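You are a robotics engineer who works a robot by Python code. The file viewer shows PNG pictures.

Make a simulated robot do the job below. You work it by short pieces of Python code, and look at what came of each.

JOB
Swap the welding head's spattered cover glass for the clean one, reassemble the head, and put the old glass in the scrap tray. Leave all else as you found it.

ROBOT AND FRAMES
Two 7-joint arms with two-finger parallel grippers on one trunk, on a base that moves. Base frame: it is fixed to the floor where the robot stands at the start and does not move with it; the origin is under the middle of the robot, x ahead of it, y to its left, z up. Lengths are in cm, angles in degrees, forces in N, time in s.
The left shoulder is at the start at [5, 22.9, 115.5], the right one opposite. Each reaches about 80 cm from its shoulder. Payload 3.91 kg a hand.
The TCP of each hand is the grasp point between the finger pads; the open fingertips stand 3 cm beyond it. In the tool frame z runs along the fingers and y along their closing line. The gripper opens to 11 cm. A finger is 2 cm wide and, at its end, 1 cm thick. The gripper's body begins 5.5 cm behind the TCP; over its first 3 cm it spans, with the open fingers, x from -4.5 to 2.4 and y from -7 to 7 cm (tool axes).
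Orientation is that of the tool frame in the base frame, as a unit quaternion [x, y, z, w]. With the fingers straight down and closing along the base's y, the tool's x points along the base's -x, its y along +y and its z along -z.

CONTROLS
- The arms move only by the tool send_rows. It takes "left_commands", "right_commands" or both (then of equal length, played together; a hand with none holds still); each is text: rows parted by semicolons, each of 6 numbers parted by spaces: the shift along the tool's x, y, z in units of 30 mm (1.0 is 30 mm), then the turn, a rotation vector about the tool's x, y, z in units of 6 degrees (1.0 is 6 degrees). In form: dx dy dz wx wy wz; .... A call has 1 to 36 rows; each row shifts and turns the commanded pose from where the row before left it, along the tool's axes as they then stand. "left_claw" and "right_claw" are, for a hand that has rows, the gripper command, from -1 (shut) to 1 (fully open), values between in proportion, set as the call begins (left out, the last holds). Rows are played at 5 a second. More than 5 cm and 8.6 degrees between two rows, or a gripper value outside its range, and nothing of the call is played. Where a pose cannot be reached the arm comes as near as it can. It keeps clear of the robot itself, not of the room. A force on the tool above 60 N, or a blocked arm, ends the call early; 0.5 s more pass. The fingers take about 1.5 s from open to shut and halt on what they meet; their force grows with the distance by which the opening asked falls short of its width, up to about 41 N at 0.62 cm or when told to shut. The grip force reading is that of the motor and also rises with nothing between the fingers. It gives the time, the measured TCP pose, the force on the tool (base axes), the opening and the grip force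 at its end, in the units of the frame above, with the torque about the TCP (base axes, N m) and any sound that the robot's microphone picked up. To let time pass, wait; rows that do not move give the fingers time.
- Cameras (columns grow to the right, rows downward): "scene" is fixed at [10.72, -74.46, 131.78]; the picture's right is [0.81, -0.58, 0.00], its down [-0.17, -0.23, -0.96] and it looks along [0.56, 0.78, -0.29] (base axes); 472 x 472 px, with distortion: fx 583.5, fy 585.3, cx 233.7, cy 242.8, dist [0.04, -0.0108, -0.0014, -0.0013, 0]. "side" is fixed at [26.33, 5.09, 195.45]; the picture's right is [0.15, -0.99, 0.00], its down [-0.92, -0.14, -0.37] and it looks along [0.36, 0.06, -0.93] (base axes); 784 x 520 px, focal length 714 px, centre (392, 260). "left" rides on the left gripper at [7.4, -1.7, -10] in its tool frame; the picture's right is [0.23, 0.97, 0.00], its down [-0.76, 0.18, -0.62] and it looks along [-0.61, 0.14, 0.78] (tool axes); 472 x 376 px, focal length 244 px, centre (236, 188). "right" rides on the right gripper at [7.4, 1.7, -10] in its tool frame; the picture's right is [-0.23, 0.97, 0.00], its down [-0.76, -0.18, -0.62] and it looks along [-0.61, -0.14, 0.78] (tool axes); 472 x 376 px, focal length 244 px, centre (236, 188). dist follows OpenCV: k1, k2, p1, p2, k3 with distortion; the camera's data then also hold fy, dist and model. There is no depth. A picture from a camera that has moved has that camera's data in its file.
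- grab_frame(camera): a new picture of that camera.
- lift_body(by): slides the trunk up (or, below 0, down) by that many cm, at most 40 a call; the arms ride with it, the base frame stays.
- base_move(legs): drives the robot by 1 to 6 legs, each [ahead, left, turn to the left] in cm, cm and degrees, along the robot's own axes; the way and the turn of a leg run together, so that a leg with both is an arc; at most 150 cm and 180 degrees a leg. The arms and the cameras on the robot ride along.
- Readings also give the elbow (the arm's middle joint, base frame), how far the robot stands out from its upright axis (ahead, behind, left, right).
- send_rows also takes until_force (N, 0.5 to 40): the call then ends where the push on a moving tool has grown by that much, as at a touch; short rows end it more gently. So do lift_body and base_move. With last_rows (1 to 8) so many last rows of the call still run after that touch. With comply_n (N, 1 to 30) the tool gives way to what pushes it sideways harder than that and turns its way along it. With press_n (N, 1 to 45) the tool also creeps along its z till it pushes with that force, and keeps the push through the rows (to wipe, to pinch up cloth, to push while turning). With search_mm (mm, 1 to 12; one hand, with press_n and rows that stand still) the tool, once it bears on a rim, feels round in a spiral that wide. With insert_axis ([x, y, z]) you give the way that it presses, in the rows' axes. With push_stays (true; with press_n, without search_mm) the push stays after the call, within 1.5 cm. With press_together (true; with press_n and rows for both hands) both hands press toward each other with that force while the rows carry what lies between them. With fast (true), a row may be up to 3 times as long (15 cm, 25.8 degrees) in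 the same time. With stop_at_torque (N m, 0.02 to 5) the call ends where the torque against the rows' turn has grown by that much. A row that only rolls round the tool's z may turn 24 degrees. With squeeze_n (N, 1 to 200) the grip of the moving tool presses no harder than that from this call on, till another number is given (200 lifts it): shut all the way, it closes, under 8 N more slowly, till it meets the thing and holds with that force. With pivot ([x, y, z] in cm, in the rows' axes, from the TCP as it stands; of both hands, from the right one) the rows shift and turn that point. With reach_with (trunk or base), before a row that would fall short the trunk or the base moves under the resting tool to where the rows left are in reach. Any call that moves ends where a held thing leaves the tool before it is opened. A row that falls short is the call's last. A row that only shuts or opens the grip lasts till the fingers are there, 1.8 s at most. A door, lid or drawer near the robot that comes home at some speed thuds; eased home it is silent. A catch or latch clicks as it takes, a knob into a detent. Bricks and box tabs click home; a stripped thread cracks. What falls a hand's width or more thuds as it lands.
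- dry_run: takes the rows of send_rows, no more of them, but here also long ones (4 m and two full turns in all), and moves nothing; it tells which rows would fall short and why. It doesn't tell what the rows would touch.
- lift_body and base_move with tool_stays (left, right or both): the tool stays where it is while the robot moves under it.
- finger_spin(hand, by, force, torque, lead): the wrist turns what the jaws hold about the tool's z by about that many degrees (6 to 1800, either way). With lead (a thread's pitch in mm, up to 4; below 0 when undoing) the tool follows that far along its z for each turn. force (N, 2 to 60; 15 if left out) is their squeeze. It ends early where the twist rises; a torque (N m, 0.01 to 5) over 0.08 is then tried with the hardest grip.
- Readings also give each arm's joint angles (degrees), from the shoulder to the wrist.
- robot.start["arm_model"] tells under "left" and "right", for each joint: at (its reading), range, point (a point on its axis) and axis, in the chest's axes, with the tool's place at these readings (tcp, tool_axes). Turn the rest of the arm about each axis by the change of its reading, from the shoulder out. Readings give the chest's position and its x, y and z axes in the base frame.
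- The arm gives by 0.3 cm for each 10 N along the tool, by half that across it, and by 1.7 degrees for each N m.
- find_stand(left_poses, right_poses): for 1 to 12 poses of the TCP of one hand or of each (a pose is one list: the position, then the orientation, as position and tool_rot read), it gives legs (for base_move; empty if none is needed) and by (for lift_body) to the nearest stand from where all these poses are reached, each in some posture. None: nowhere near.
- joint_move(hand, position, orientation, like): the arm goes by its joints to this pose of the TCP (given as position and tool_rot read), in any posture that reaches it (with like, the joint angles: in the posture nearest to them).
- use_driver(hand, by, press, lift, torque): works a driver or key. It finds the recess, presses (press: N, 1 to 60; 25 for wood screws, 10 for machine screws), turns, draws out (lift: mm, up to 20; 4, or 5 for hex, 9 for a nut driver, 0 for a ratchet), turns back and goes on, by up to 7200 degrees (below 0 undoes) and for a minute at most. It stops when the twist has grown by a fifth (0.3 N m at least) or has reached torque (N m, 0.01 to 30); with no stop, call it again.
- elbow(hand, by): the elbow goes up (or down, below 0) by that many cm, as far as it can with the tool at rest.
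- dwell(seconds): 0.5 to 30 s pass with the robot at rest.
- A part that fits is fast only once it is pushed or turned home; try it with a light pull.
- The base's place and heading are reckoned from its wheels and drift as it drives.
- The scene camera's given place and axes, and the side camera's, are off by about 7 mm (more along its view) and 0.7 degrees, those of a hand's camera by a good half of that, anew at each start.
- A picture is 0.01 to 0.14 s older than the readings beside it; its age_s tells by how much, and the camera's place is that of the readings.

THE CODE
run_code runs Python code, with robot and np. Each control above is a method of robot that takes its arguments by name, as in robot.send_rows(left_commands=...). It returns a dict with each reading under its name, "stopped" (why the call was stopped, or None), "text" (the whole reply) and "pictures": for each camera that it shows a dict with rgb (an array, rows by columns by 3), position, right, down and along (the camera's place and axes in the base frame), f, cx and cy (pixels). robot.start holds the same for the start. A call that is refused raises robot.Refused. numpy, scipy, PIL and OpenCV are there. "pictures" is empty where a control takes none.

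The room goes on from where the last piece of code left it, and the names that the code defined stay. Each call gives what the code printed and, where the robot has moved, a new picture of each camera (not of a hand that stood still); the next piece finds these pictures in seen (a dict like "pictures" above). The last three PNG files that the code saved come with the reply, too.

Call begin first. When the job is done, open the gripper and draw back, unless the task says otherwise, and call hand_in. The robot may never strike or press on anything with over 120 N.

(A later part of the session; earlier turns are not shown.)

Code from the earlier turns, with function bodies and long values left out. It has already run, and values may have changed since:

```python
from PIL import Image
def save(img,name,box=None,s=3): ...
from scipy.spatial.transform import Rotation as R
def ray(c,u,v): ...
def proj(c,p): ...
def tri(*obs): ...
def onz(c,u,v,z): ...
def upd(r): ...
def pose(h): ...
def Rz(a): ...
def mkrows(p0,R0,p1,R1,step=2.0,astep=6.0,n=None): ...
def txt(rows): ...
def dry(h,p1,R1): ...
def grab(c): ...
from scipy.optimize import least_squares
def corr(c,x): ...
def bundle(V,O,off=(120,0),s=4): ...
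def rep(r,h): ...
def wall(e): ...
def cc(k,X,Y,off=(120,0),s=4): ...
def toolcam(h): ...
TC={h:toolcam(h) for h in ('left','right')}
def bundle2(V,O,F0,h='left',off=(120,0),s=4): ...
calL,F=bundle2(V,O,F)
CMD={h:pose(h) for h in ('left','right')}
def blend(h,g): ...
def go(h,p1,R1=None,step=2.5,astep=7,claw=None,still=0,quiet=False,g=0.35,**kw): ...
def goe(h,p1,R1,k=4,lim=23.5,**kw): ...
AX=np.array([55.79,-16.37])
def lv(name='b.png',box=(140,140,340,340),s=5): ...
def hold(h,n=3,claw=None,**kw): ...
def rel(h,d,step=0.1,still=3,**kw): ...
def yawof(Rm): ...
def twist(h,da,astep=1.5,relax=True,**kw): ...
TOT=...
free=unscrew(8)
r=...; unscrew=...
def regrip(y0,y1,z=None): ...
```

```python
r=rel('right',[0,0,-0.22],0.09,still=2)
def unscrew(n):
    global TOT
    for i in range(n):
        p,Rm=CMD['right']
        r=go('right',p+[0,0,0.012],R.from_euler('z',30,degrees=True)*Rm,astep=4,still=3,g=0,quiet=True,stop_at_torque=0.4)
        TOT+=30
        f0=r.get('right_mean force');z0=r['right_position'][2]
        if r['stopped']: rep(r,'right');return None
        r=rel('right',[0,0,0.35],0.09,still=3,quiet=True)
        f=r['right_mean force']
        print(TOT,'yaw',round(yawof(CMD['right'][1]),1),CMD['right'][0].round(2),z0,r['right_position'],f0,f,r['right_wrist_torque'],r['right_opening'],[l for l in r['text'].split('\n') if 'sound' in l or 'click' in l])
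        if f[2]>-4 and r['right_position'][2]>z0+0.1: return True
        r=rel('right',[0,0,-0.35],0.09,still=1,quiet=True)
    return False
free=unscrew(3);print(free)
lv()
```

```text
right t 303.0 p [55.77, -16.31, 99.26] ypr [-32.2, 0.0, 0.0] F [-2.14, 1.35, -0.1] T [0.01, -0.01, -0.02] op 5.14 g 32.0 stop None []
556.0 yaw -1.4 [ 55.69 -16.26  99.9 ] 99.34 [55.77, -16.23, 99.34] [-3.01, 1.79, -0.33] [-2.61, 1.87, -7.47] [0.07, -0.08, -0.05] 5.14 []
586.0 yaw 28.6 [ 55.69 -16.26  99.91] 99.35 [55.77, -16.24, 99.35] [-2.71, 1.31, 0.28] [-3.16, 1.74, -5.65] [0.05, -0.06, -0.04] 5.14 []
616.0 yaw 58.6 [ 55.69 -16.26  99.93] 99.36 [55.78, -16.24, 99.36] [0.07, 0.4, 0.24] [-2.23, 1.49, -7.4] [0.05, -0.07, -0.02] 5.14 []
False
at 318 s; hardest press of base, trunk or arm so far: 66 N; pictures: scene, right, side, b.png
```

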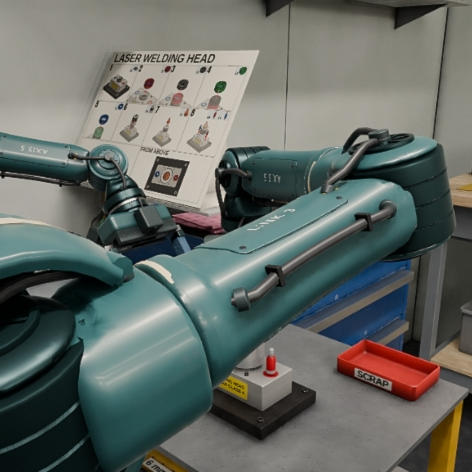

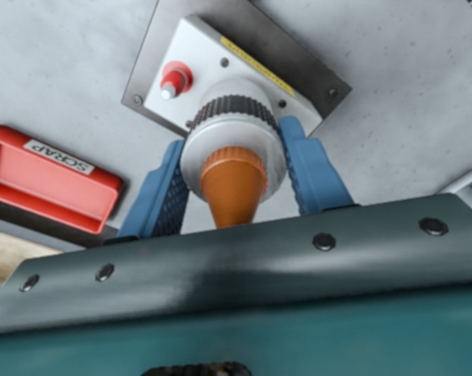

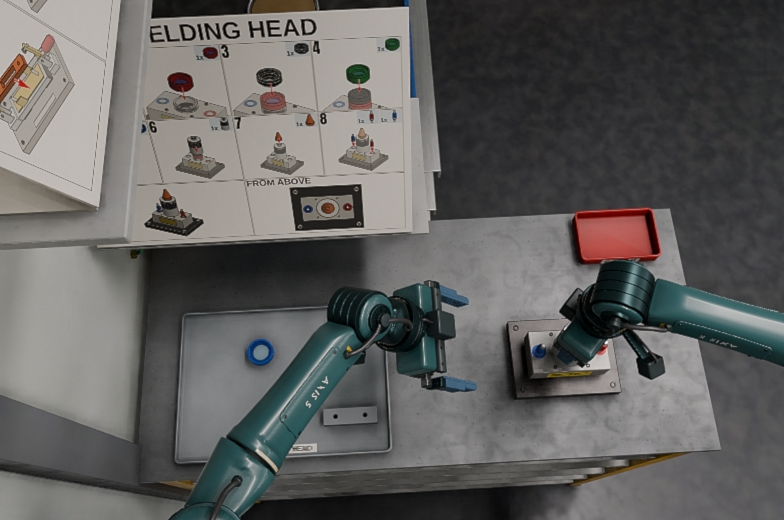

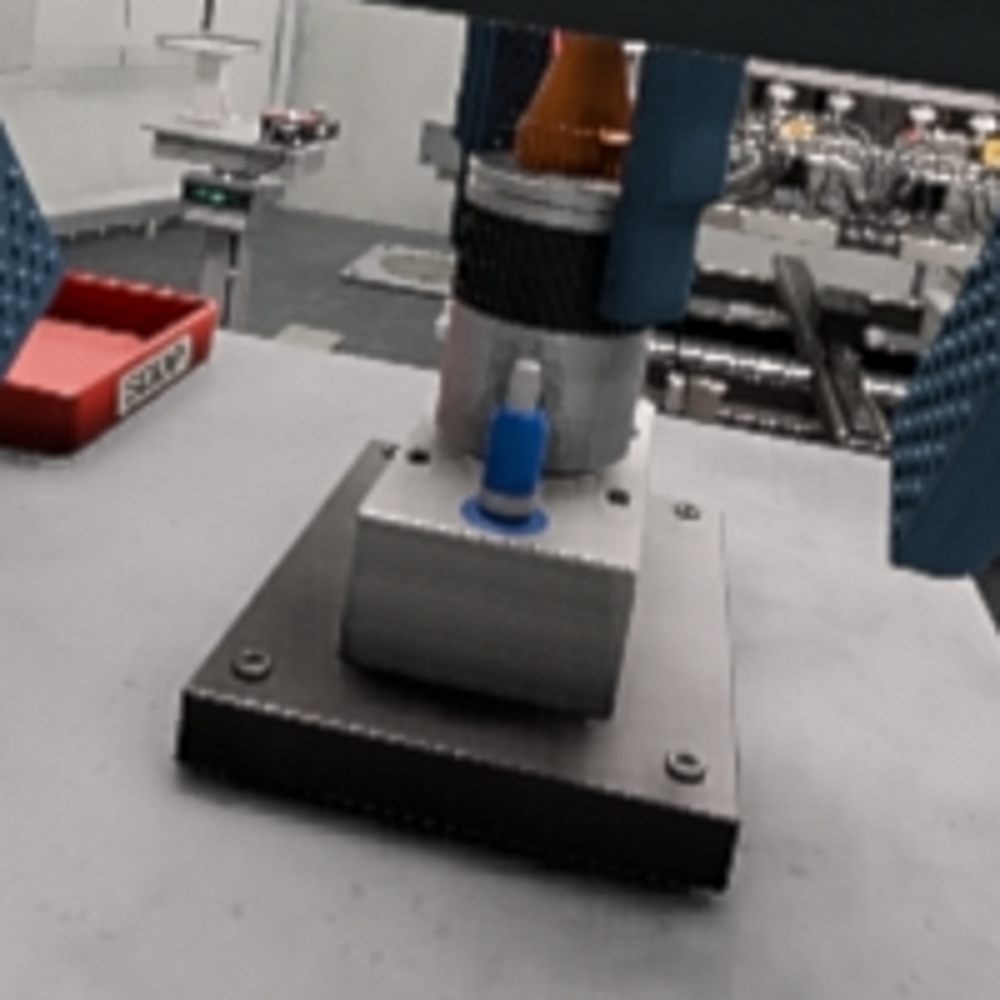

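```python
regrip(58.6,-181.4,99.55)
free=unscrew(8);print(free)
lv()
```

```text
right t 318.9 p [55.78, -16.24, 99.36] ypr [58.3, 0.0, 0.0] F [-0.15, -0.15, 0.1] T [0.01, 0.04, 0.0] op 6.65 g 0.0 stop None []
right t 325.9 p [55.76, -16.32, 99.41] ypr [177.9, -0.1, 0.3] F [-0.16, -0.2, -0.29] T [0.0, 0.01, 0.0] op 6.65 g 0.1 stop None []
right t 328.3 p [55.75, -16.29, 99.41] ypr [178.1, 0.0, 0.2] F [0.07, 0.18, 0.16] T [-0.01, 0.0, 0.03] op 5.15 g 32.2 stop None []
right t 329.0 p [55.75, -16.29, 99.41] ypr [178.1, 0.0, 0.2] F [-0.22, 0.06, -0.24] T [0.06, 0.01, 0.02] op 5.15 g 32.4 stop None []
646.0 yaw -151.4 [ 55.69 -16.26  99.91] 99.43 [55.75, -16.28, 99.43] [-0.47, 0.4, -0.33] [-0.82, 0.15, -8.12] [0.03, -0.04, 0.03] 5.15 []
676.0 yaw -121.4 [ 55.69 -16.26  99.92] 99.27 [55.66, -16.33, 99.27] [0.11, 1.1, 0.2] [-0.69, 0.07, -8.22] [0.01, -0.01, 0.02] 5.15 []
706.0 yaw -91.4 [ 55.69 -16.26  99.94] 99.28 [55.64, -16.33, 99.28] [-0.01, 0.4, 2.61] [-0.7, 0.44, -7.52] [0.03, -0.05, 0.0] 5.15 []
736.0 yaw -61.4 [ 55.69 -16.26  99.95] 99.29 [55.63, -16.33, 99.3] [-0.49, -0.5, 2.31] [-1.44, -0.55, -7.86] [0.1, -0.08, -0.01] 5.15 []
766.0 yaw -31.4 [ 55.69 -16.26  99.96] 99.31 [55.61, -16.34, 99.31] [-4.55, -1.94, 0.09] [-3.75, -1.41, -7.12] [0.25, -0.19, -0.07] 5.15 []
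796.0 yaw -1.4 [ 55.69 -16.26  99.97] 99.32 [55.61, -16.36, 99.32] [-2.65, -1.9, 0.01] [-2.68, -1.17, -5.82] [0.23, -0.11, 0.0] 5.15 []
826.0 yaw 28.6 [ 55.69 -16.26  99.98] 99.4 [55.74, -16.29, 99.4] [-3.83, -0.72, 0.0] [-3.59, 0.29, -7.55] [-0.02, 0.0, -0.03] 5.15 []
856.0 yaw 58.6 [ 55.69 -16.26 100.  ] 99.41 [55.75, -16.31, 99.41] [-0.37, 0.28, 2.16] [-0.81, 0.4, -5.07] [0.04, -0.02, -0.03] 5.15 []
False
at 368 s; hardest press of base, trunk or arm so far: 66 N; pictures: scene, side, b.png
```

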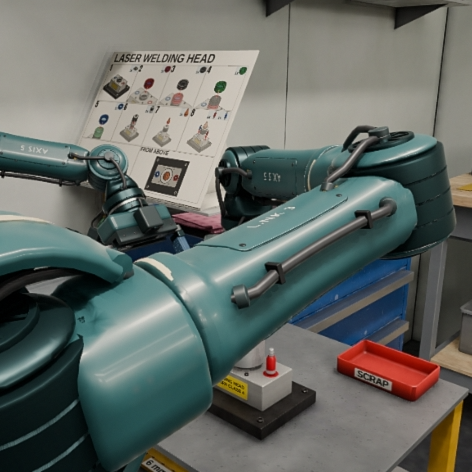

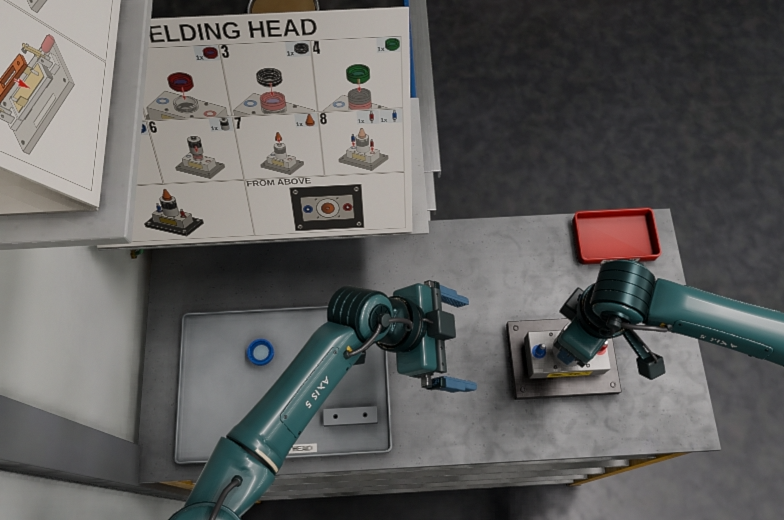

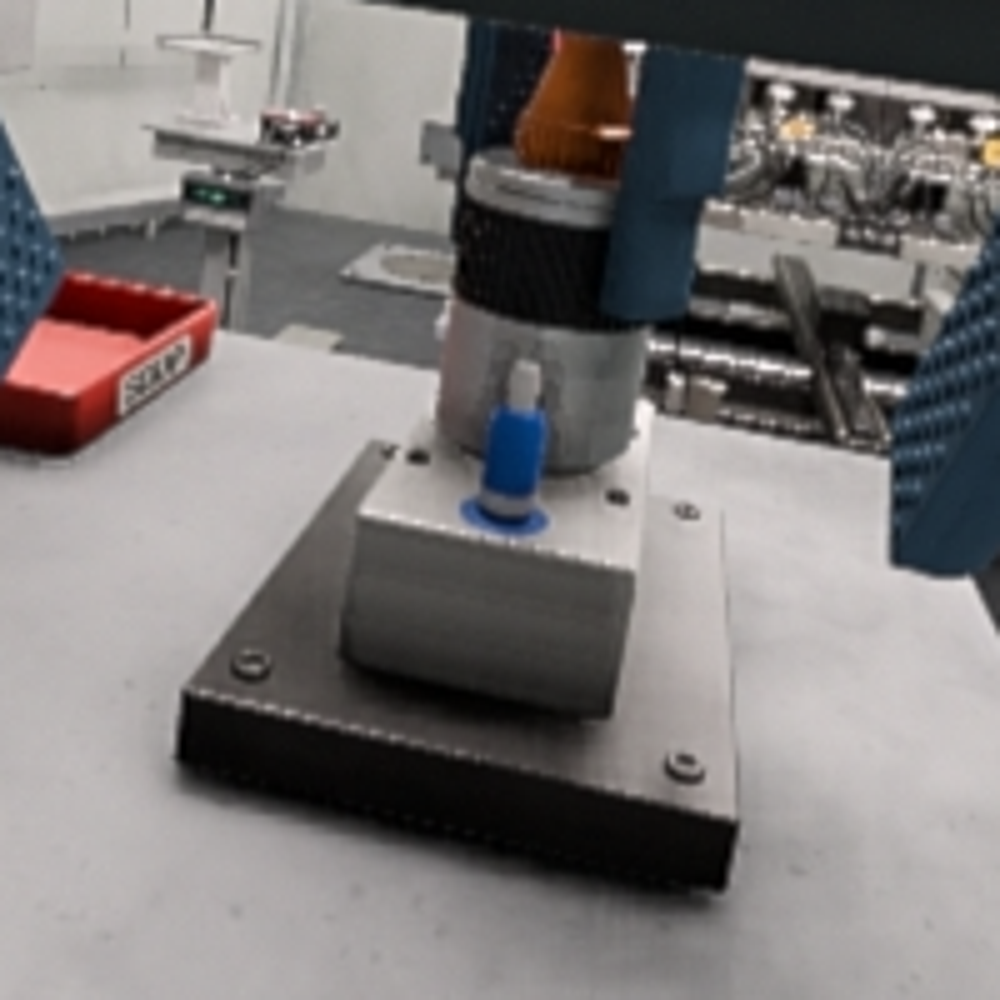

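```python
regrip(58.6,-181.4,99.62)
free=unscrew(8);print(free)
lv()
```

```text
right t 369.4 p [55.75, -16.3, 99.28] ypr [57.9, -0.1, -0.1] F [-0.2, -0.24, 0.3] T [0.01, -0.02, 0.01] op 6.57 g 0.0 stop None []
right t 376.5 p [55.74, -16.2, 99.36] ypr [178.1, -0.1, 0.5] F [-0.02, 0.26, -0.3] T [-0.01, 0.03, 0.01] op 6.57 g 0.0 stop None []
right t 378.6 p [55.74, -16.24, 99.38] ypr [178.1, -0.1, 0.2] F [0.12, -0.27, -0.05] T [0.01, -0.01, 0.01] op 5.11 g 32.0 stop None []
right t 379.3 p [55.74, -16.24, 99.38] ypr [178.1, -0.1, 0.2] F [-0.29, -0.45, 0.08] T [0.01, 0.03, 0.02] op 5.11 g 31.9 stop None []
886.0 yaw -151.4 [ 55.69 -16.26  99.98] 99.39 [55.73, -16.22, 99.4] [0.11, 0.36, -0.27] [-0.4, 0.37, -7.85] [0.05, -0.05, 0.02] 5.11 []
916.0 yaw -121.4 [ 55.69 -16.26  99.99] 99.41 [55.71, -16.2, 99.41] [1.03, 3.35, 0.28] [1.29, 2.74, -6.73] [0.01, -0.03, 0.02] 5.11 []
946.0 yaw -91.4 [ 55.69 -16.26 100.01] 99.34 [55.74, -16.41, 99.34] [-0.41, 0.31, 0.07] [-0.81, 0.52, -7.87] [0.06, -0.04, 0.05] 5.11 []
976.0 yaw -61.4 [ 55.69 -16.26 100.02] 99.35 [55.71, -16.42, 99.35] [-2.14, 1.47, 0.0] [-2.28, 2.08, -6.53] [0.02, -0.1, 0.01] 5.11 []
1006.0 yaw -31.4 [ 55.69 -16.26 100.03] 99.37 [55.71, -16.44, 99.37] [-3.77, -0.14, 0.47] [-2.84, 1.17, -6.35] [0.27, -0.24, -0.03] 5.09 []
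1036.0 yaw -1.4 [ 55.69 -16.26 100.04] 99.38 [55.71, -16.46, 99.39] [-2.93, 0.29, 2.23] [-2.86, 1.2, -5.51] [0.24, -0.19, 0.01] 5.09 []
1066.0 yaw 28.6 [ 55.69 -16.26 100.05] 99.5 [55.7, -16.27, 99.5] [-0.59, 0.81, 3.25] [-1.87, 2.23, -3.83] [0.04, -0.08, -0.03] 5.09 []
1096.0 yaw 58.6 [ 55.69 -16.26 100.07] 99.5 [55.81, -16.3, 99.55] [0.24, 0.13, 2.8] [0.34, 0.26, -2.17] [-0.03, -0.02, -0.02] 5.09 []
False
at 419 s; hardest press of base, trunk or arm so far: 66 N; pictures: scene, side, b.png
```

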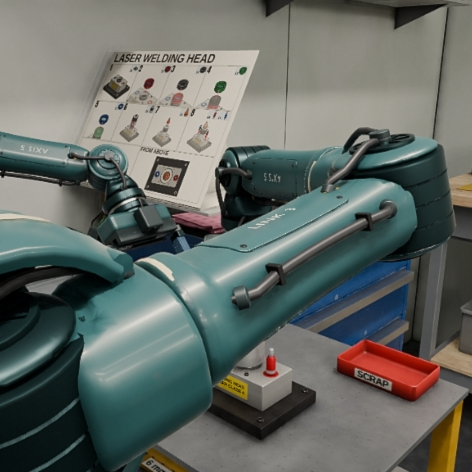

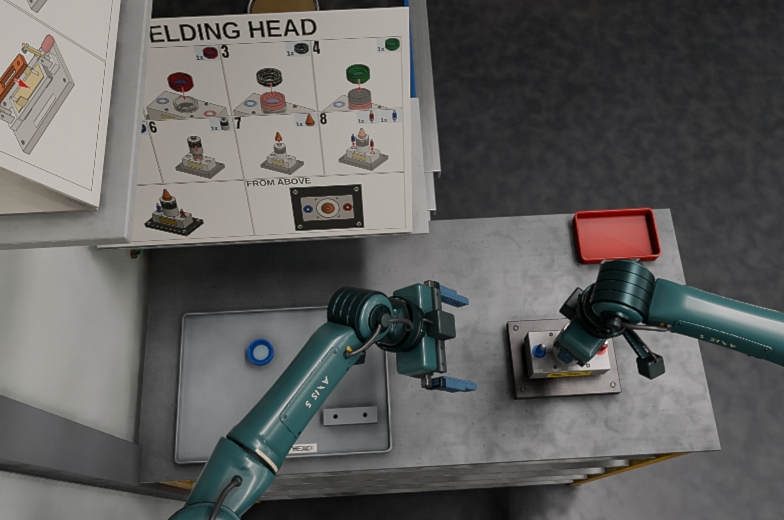

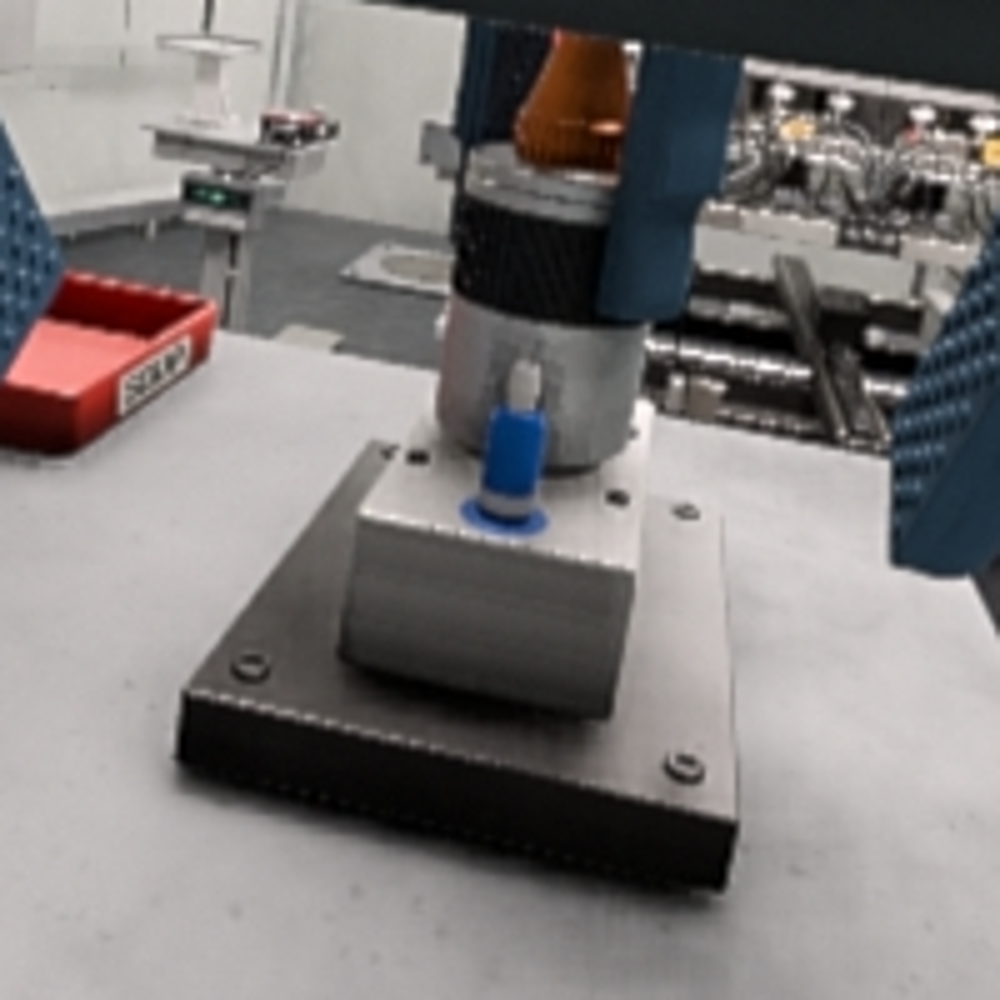

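```python
SEAT=(CMD['right'][0].copy(),CMD['right'][1]);SEATm=pose('right');RG1=grab('right')
for i in range(4):
    r=rel('right',[0,0,0.25],0.07,still=3)
    if r['right_mean force'][2]<-7:break
lv()
```

```text
right t 420.0 p [55.87, -16.3, 99.41] ypr [58.0, 0.1, 0.1] F [0.0, -0.08, -2.03] T [0.01, 0.01, -0.01] op 5.09 g 31.1 stop None []
right t 421.5 p [55.68, -16.2, 99.7] ypr [58.0, -0.1, 0.1] F [-0.23, -0.16, -2.4] T [0.02, -0.02, 0.0] op 5.09 g 31.5 stop None []
right t 423.0 p [55.8, -16.3, 99.95] ypr [58.0, 0.1, 0.1] F [-0.33, 0.34, -2.33] T [0.0, 0.04, 0.01] op 5.09 g 31.3 stop None []
right t 424.5 p [55.81, -16.33, 100.24] ypr [58.0, 0.1, 0.1] F [-0.52, 0.05, -2.77] T [-0.01, 0.05, -0.01] op 5.09 g 31.5 stop None []
at 425 s; hardest press of base, trunk or arm so far: 66 N; pictures: scene, right, side, b.png
```

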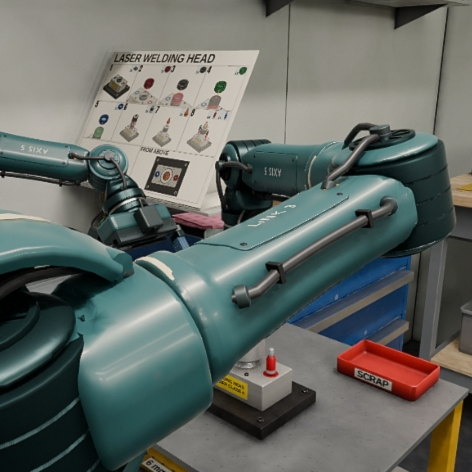

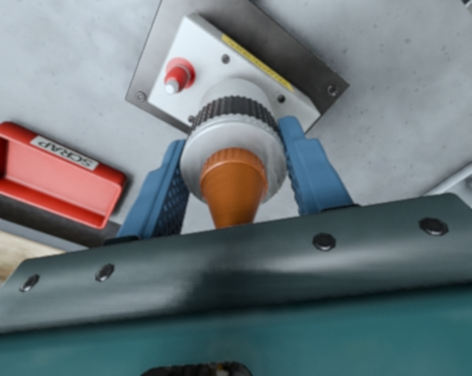

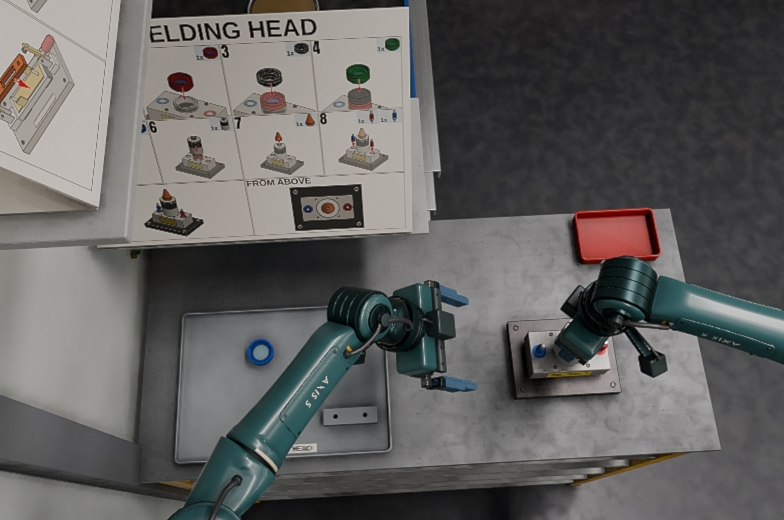

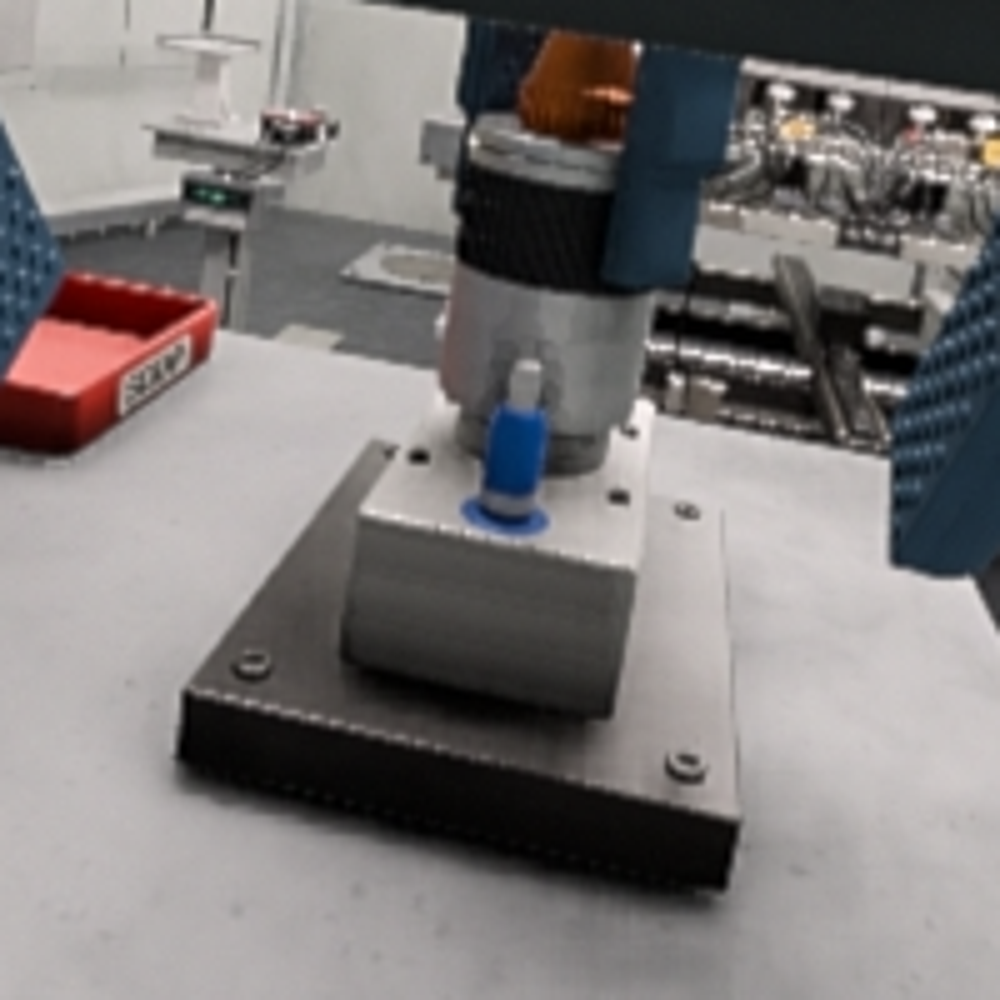

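```python
UP=[]
for i in range(7):
    r=rel('right',[0,0,1.0],0.12,still=3,until_force=4)
    UP.append((CMD['right'][0].copy(),pose('right'),grab('left'),grab('right')))
    f=r.get('right_mean force',[9,9,9])
    if r['stopped'] or np.hypot(f[0],f[1])>2.5:break
lv()
```

```text
right t 427.1 p [55.7, -16.33, 101.14] ypr [58.0, 0.1, 0.2] F [-0.37, 0.4, -2.52] T [0.02, 0.02, 0.02] op 5.09 g 31.5 stop None []
right t 429.7 p [55.86, -16.46, 102.24] ypr [58.0, 0.1, 0.1] F [-0.13, -0.06, -2.27] T [-0.01, -0.02, -0.01] op 5.09 g 31.6 stop None []
right t 432.3 p [55.95, -16.32, 103.23] ypr [58.0, 0.1, 0.1] F [-0.63, -0.21, -2.59] T [-0.03, 0.0, 0.0] op 5.09 g 31.7 stop None []
right t 434.9 p [55.76, -16.29, 104.32] ypr [58.0, -0.1, 0.1] F [-0.02, -0.14, -2.14] T [0.01, 0.0, 0.0] op 5.09 g 31.3 stop None []
right t 437.5 p [55.85, -16.3, 105.25] ypr [58.0, -0.1, 0.1] F [-0.3, -0.32, -2.47] T [0.02, -0.01, -0.04] op 5.09 g 31.1 stop None []
right t 440.1 p [55.84, -16.28, 106.26] ypr [58.0, -0.1, 0.1] F [-0.14, -0.15, -2.67] T [-0.01, 0.0, 0.03] op 5.09 g 31.9 stop None []
right t 442.7 p [55.81, -16.21, 107.15] ypr [58.0, -0.1, 0.1] F [-0.28, 0.0, -2.43] T [0.03, -0.01, 0.02] op 5.09 g 32.2 stop None []
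at 443 s; hardest press of base, trunk or arm so far: 66 N; pictures: scene, right, side, b.png
```

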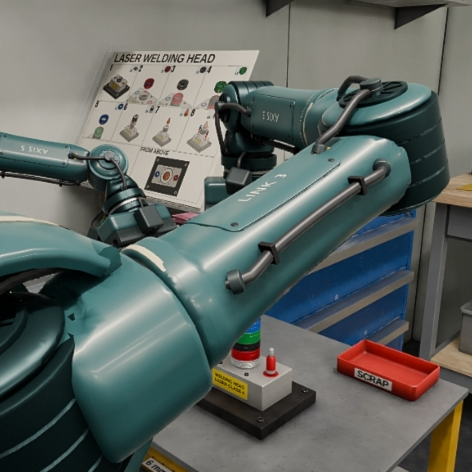

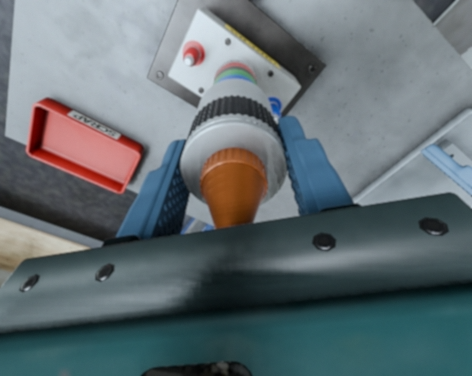

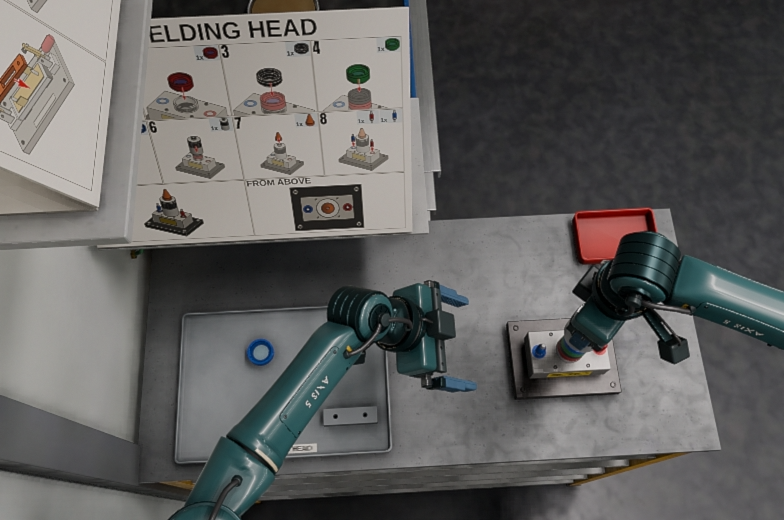

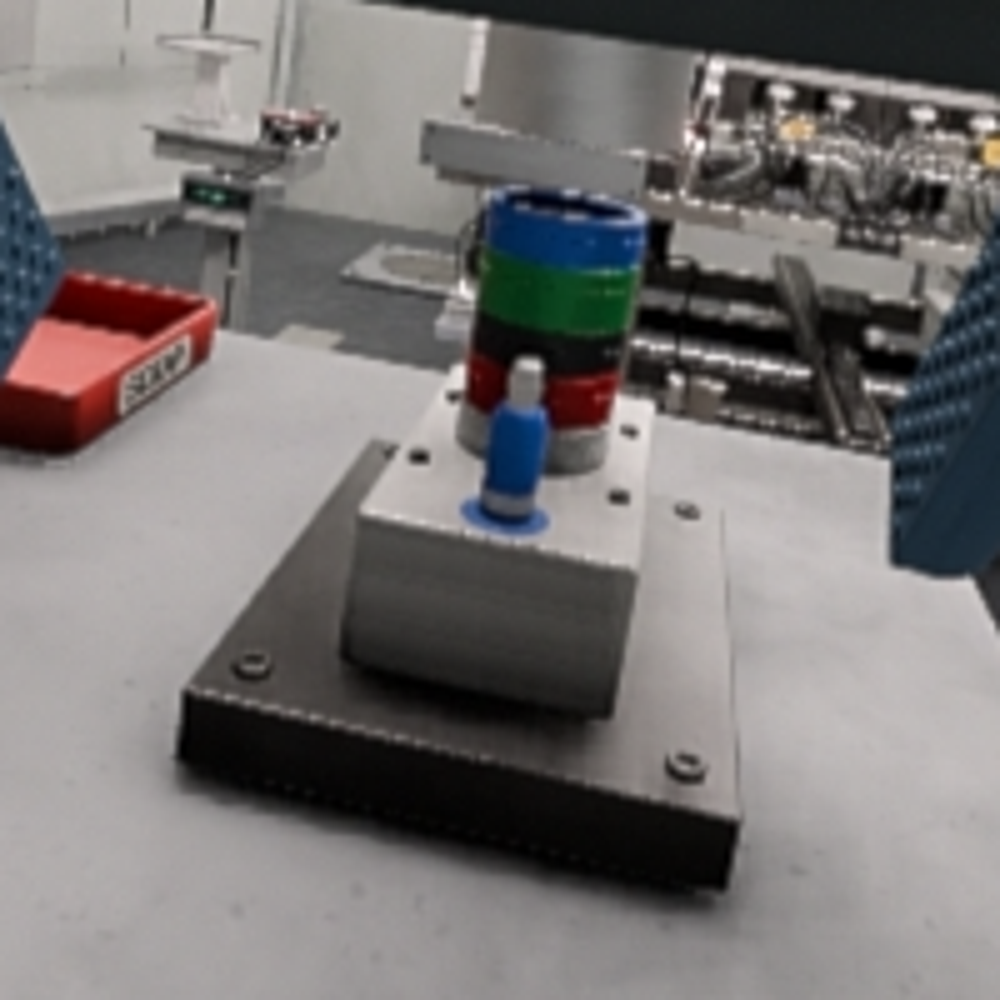

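```python
r=rel('right',[0,0,3.0],0.5,still=1)
TOP=(CMD['right'][0].copy(),CMD['right'][1])
r=go('right',[60,-42,TOP[0][2]],TOP[1],step=1.5,still=2,g=0)
print(r['right_elbow'])
LS=grab('left');save(LS['rgb'][::-1,::-1].copy(),'a.png',(210,160,290,250),12)
r=goe('left',[52,0,110],Rz(282),2)
r=goe('left',[55,-14,106],Rz(282),2,still=3)
S1=grab('left');save(S1['rgb'],'b.png',(160,40,320,200),6)
```

```text
right t 444.3 p [55.72, -16.22, 110.11] ypr [58.0, 0.1, 0.1] F [-0.6, -0.4, -1.9] T [0.03, 0.0, 0.04] op 5.09 g 31.8 stop None []
right t 447.7 p [58.99, -37.11, 110.32] ypr [57.9, 0.4, -0.3] F [0.0, 0.3, -2.8] T [-0.03, -0.01, 0.04] op 5.09 g 31.2 stop None ['right hand out of reach, approached as far as the arm can: row 15 (row 15: joint 6, 7 at its end (1 is at the shoulder); short by 0.7 cm and 0.0 degrees)']
[45.95, -60.91, 117.0]
left t 449.8 p [51.82, -0.02, 110.0] ypr [-78.2, 0.3, 0.0] F [0.7, -0.2, 0.2] T [-0.06, 0.01, 0.0] op 10.99 g 0.0 stop None []
 elbow [26.53, 15.82, 131.46] wall 10.0 [128.5, 31.7, -120.9, 89.3, -57.8, 83.6, 136.6]
left t 452.3 p [55.09, -14.14, 106.28] ypr [-78.1, -0.4, -0.1] F [0.39, 0.25, -0.33] T [0.01, 0.03, 0.02] op 10.99 g 0.0 stop None []
 elbow [33.0, 6.28, 130.3] wall -0.7 [121.0, 10.9, -117.3, 80.2, -55.4, 77.3, 147.7]
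at 452 s; hardest press of base, trunk or arm so far: 66 N; pictures: scene, right, left, side, a.png, b.png
```

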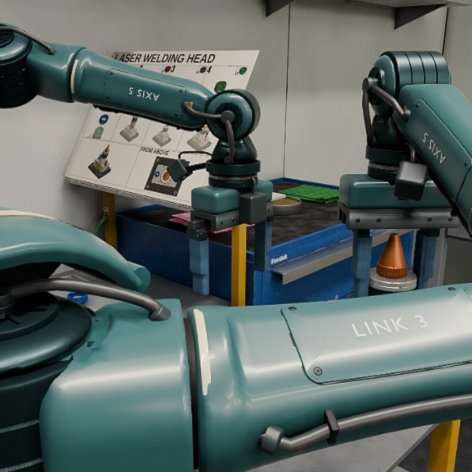

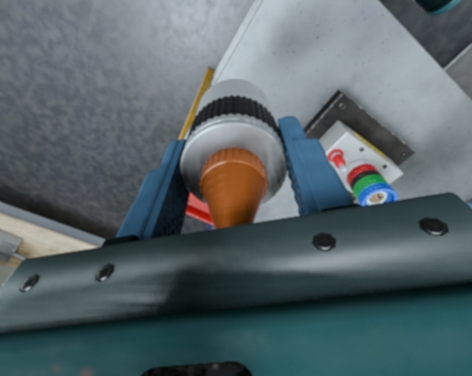

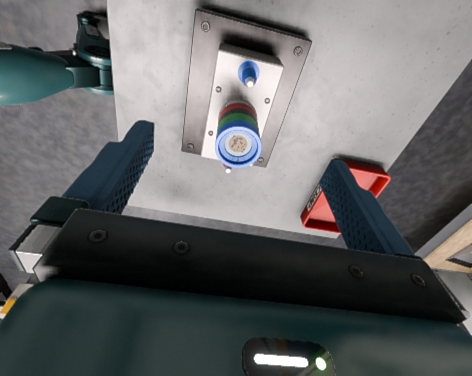

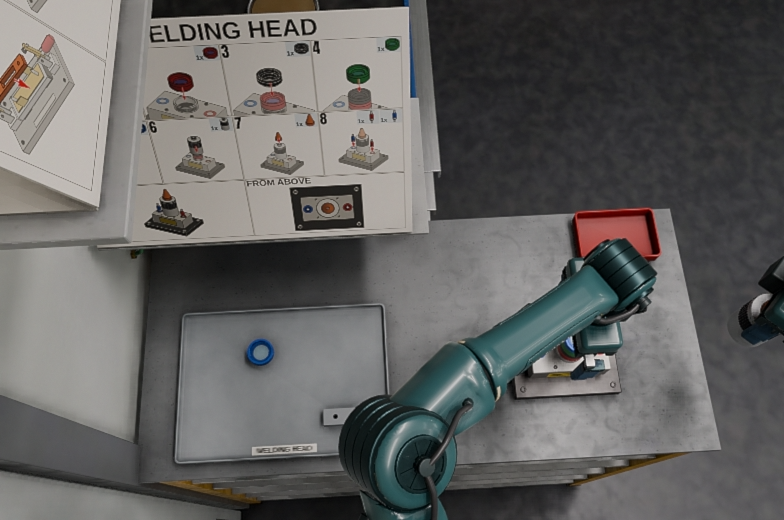

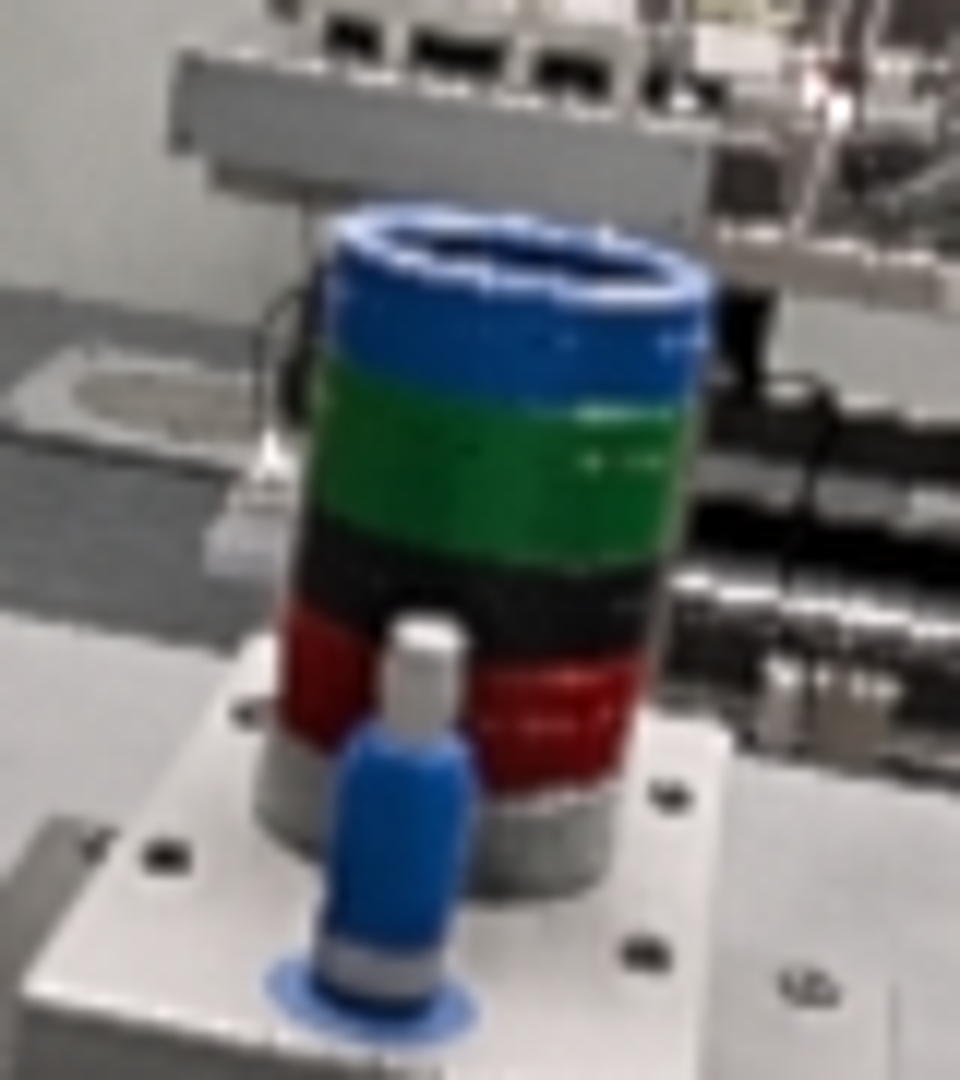

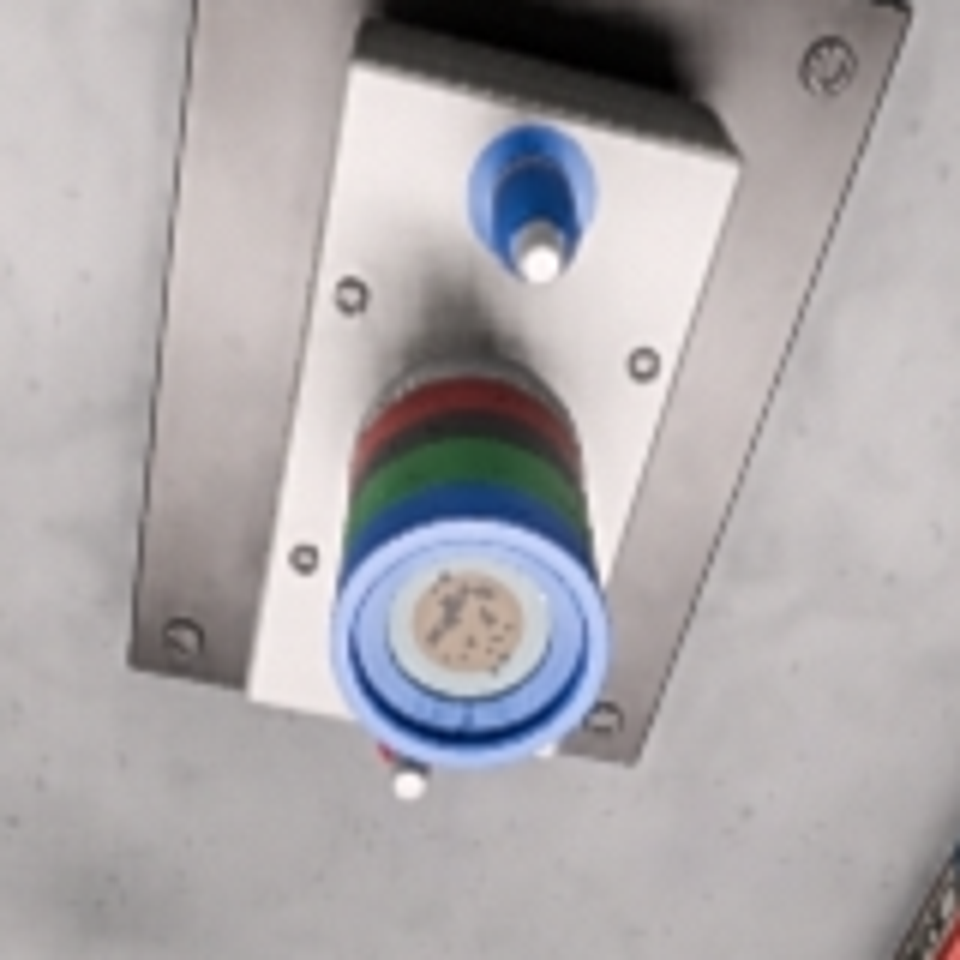

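```python
def refine(c,cal,obs,Fw):
    def res(d):
        c2=corr(c,cal+d)
        return np.r_[np.concatenate([(proj(c2,Fw[n])-uv)/0.35 for n,uv in obs.items()]),d/[.07,.07,.07,.17,.17,.17]]
    so=least_squares(res,np.zeros(6));print('pose fix',so.x.round(2),'res',np.abs(so.fun[:-6]*.35).max().round(2))
    return corr(c,cal+so.x)
fl=lambda X,Y:np.array([472-(210+X/12),376-(160+Y/12)])
cS=refine(LS,calL,dict(sFL=fl(166,857),sNL=fl(646,955),sNR=fl(670,797),sFR=fl(252,714),pNR=fl(810,989),BP=fl(429,632)),F)
def oncyl(c,uv,ax,rad):
    o,d=ray(c,*uv);a=d[:2]@d[:2];q=o[:2]-ax;b=2*q@d[:2];cc_=q@q-rad**2
    t=(-b-np.sqrt(b*b-4*a*cc_))/(2*a);return (o+t*d).round(2)
for nm,XY in dict(top=(520,290),bg=(505,403),gk=(495,560),kr=(500,665),rg=(500,800),base=(500,897)).items():
    print(nm,oncyl(cS,fl(*XY),AX,1.95))
f1=lambda X,Y:np.array([160+X/6,40+Y/6])
cT=refine(S1,calL,dict(sNL=f1(351,296),sFL=f1(644,365),sNR=f1(304,559),pFL=f1(828,67),pNR=f1(184,639),BP=f1(541,263),RP=f1(408,783)),F)
def circfit(c,pts,z):
    Q=np.array([onz(c,*p,z)[:2] for p in pts])
    so=least_squares(lambda x:np.linalg.norm(Q-x[:2],axis=1)-x[2],np.r_[Q.mean(0),2]);return so.x.round(2),np.abs(so.fun).max().round(2)
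pts=[f1(*p) for p in [(332,640),(612,645),(472,518),(470,770),(372,555),(570,553),(372,732),(570,735)]]
for z in (97.4,97.7,98,98.3):print(z,circfit(cT,pts,z))
```

```text
pose fix [ 0.06  0.03  0.02 -0.14  0.12 -0.01] res 0.44
top [ 55.25 -14.49  98.27]
bg [ 55.23 -14.5   97.13]
gk [ 55.09 -14.55  95.52]
kr [ 54.89 -14.64  94.44]
rg [ 54.69 -14.76  93.  ]
base [ 54.55 -14.86  91.94]
pose fix [ 0.01  0.14  0.03 -0.15  0.05  0.07] res 0.58
97.4 (array([ 56.1 , -16.82,   2.08]), np.float64(0.03))
97.7 (array([ 56.02, -16.67,   2.05]), np.float64(0.03))
98 (array([ 55.95, -16.51,   2.02]), np.float64(0.03))
98.3 (array([ 55.88, -16.36,   1.99]), np.float64(0.03))
at 452 s; hardest press of base, trunk or arm so far: 66 N; pictures: none, as the robot has not moved
```

```python
AXL=np.array([55.83,-16.37])
def claw(w): return w/5.5-1
r=go('left',[*AXL,103],Rz(282),claw=claw(3.0),step=1,still=6,squeeze_n=200)
r=go('left',[*AXL,101.9],Rz(282),step=0.4,still=3)
S2=grab('left');save(S2['rgb'],'a.png',(160,60,320,220),6)
r=go('left',[*AXL,100.8],Rz(282),step=0.05,until_force=2)
r=hold('left',3)
```

```text
left t 454.4 p [55.84, -16.29, 103.12] ypr [-78.2, 0.1, 0.1] F [0.04, 0.01, 0.09] T [0.02, 0.02, -0.01] op 2.94 g 0.0 stop None []
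left t 455.7 p [55.87, -16.49, 102.01] ypr [-77.7, -0.1, 0.1] F [-0.24, -0.2, 0.33] T [-0.05, 0.01, -0.02] op 2.94 g 0.1 stop None []
left t 458.6 p [55.82, -16.38, 101.29] ypr [-77.7, -0.1, 0.1] F [-1.1, 1.1, -0.2] T [0.0, 0.01, -0.01] op 2.94 g 0.0 stop stopped in row 12 (left hand): the force on the tool changed by as much as was asked; the commanded pose now lies on the row's line, as far along as the tool got ["stopped in row 12 (left hand): the force on the tool changed by as much as was asked; the commanded pose now lies on the row's line, as far along as the tool got"]
left t 459.3 p [55.82, -16.38, 101.29] ypr [-77.7, -0.1, 0.1] F [-0.06, 0.15, 0.38] T [-0.02, 0.02, -0.01] op 2.94 g 0.1 stop None []
at 459 s; hardest press of base, trunk or arm so far: 66 N; pictures: scene, left, side, a.png
```

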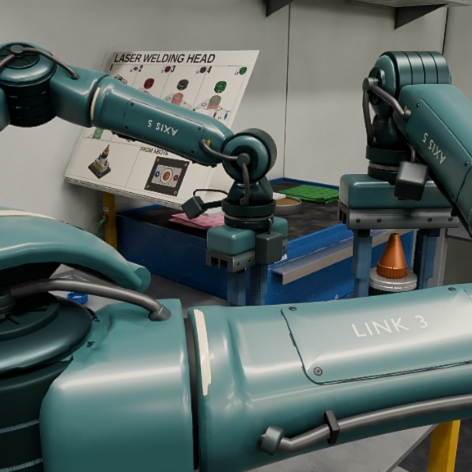

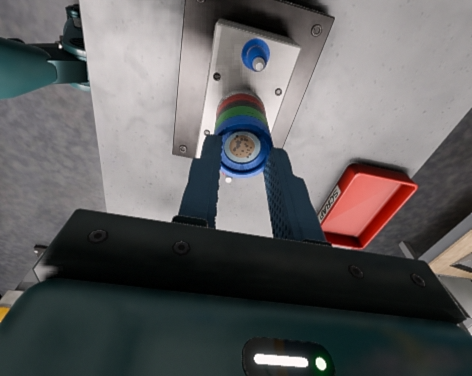

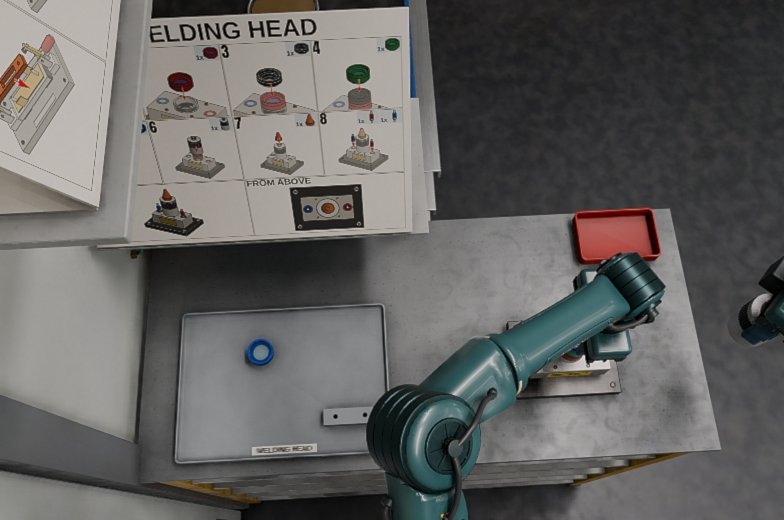

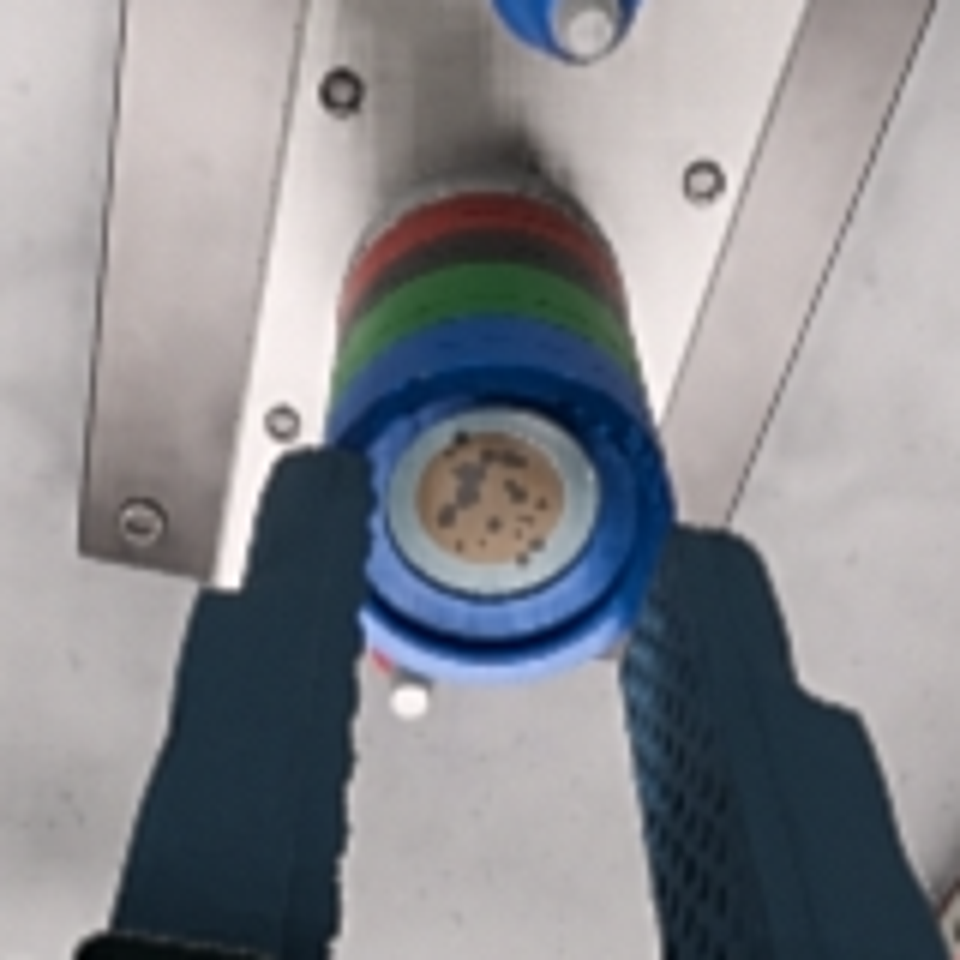

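```python
r=go('left',[*AXL,101.9],Rz(282),step=0.3,still=1)
r=hold('left',5,claw=claw(5.3))
r=go('left',[*AXL,100.4],Rz(282),step=0.15,still=3,until_force=2)
from PIL import ImageDraw
TL=corr(TC['left'],calL)
def overlay(img,cam,circs,name,box=(190,90,300,200),s=9):
    im=Image.fromarray(img).crop(box);im=im.resize((im.width*s,im.height*s),Image.BICUBIC);d=ImageDraw.Draw(im)
    for (x,y,z,rad,col) in circs:
        for a in np.arange(0,360,7.5):
            u=(proj(cam,[x+rad*np.cos(np.radians(a)),y+rad*np.sin(np.radians(a)),z])-box[:2])*s
            d.ellipse([u[0]-1.5,u[1]-1.5,u[0]+1.5,u[1]+1.5],fill=col)
    im.save(name)
S3=grab('left');overlay(S3['rgb'],TL,[(0,0,2.11,2.0,'yellow'),(0,0,3.27,2.0,'red')],'a.png')
```

```text
left t 460.2 p [55.82, -16.31, 102.06] ypr [-78.2, -0.0, 0.2] F [-1.0, 0.8, 0.5] T [0.0, -0.02, 0.01] op 2.94 g 0.1 stop None []
left t 461.8 p [55.85, -16.32, 102.07] ypr [-78.2, -0.0, 0.2] F [-0.08, 0.05, 0.1] T [-0.03, 0.0, 0.0] op 5.26 g 0.0 stop None []
left t 464.8 p [55.85, -16.32, 100.55] ypr [-78.2, -0.0, 0.2] F [0.0, 0.01, -0.3] T [0.0, -0.03, 0.0] op 5.26 g 0.1 stop None []
at 465 s; hardest press of base, trunk or arm so far: 66 N; pictures: scene, left, side, a.png
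```

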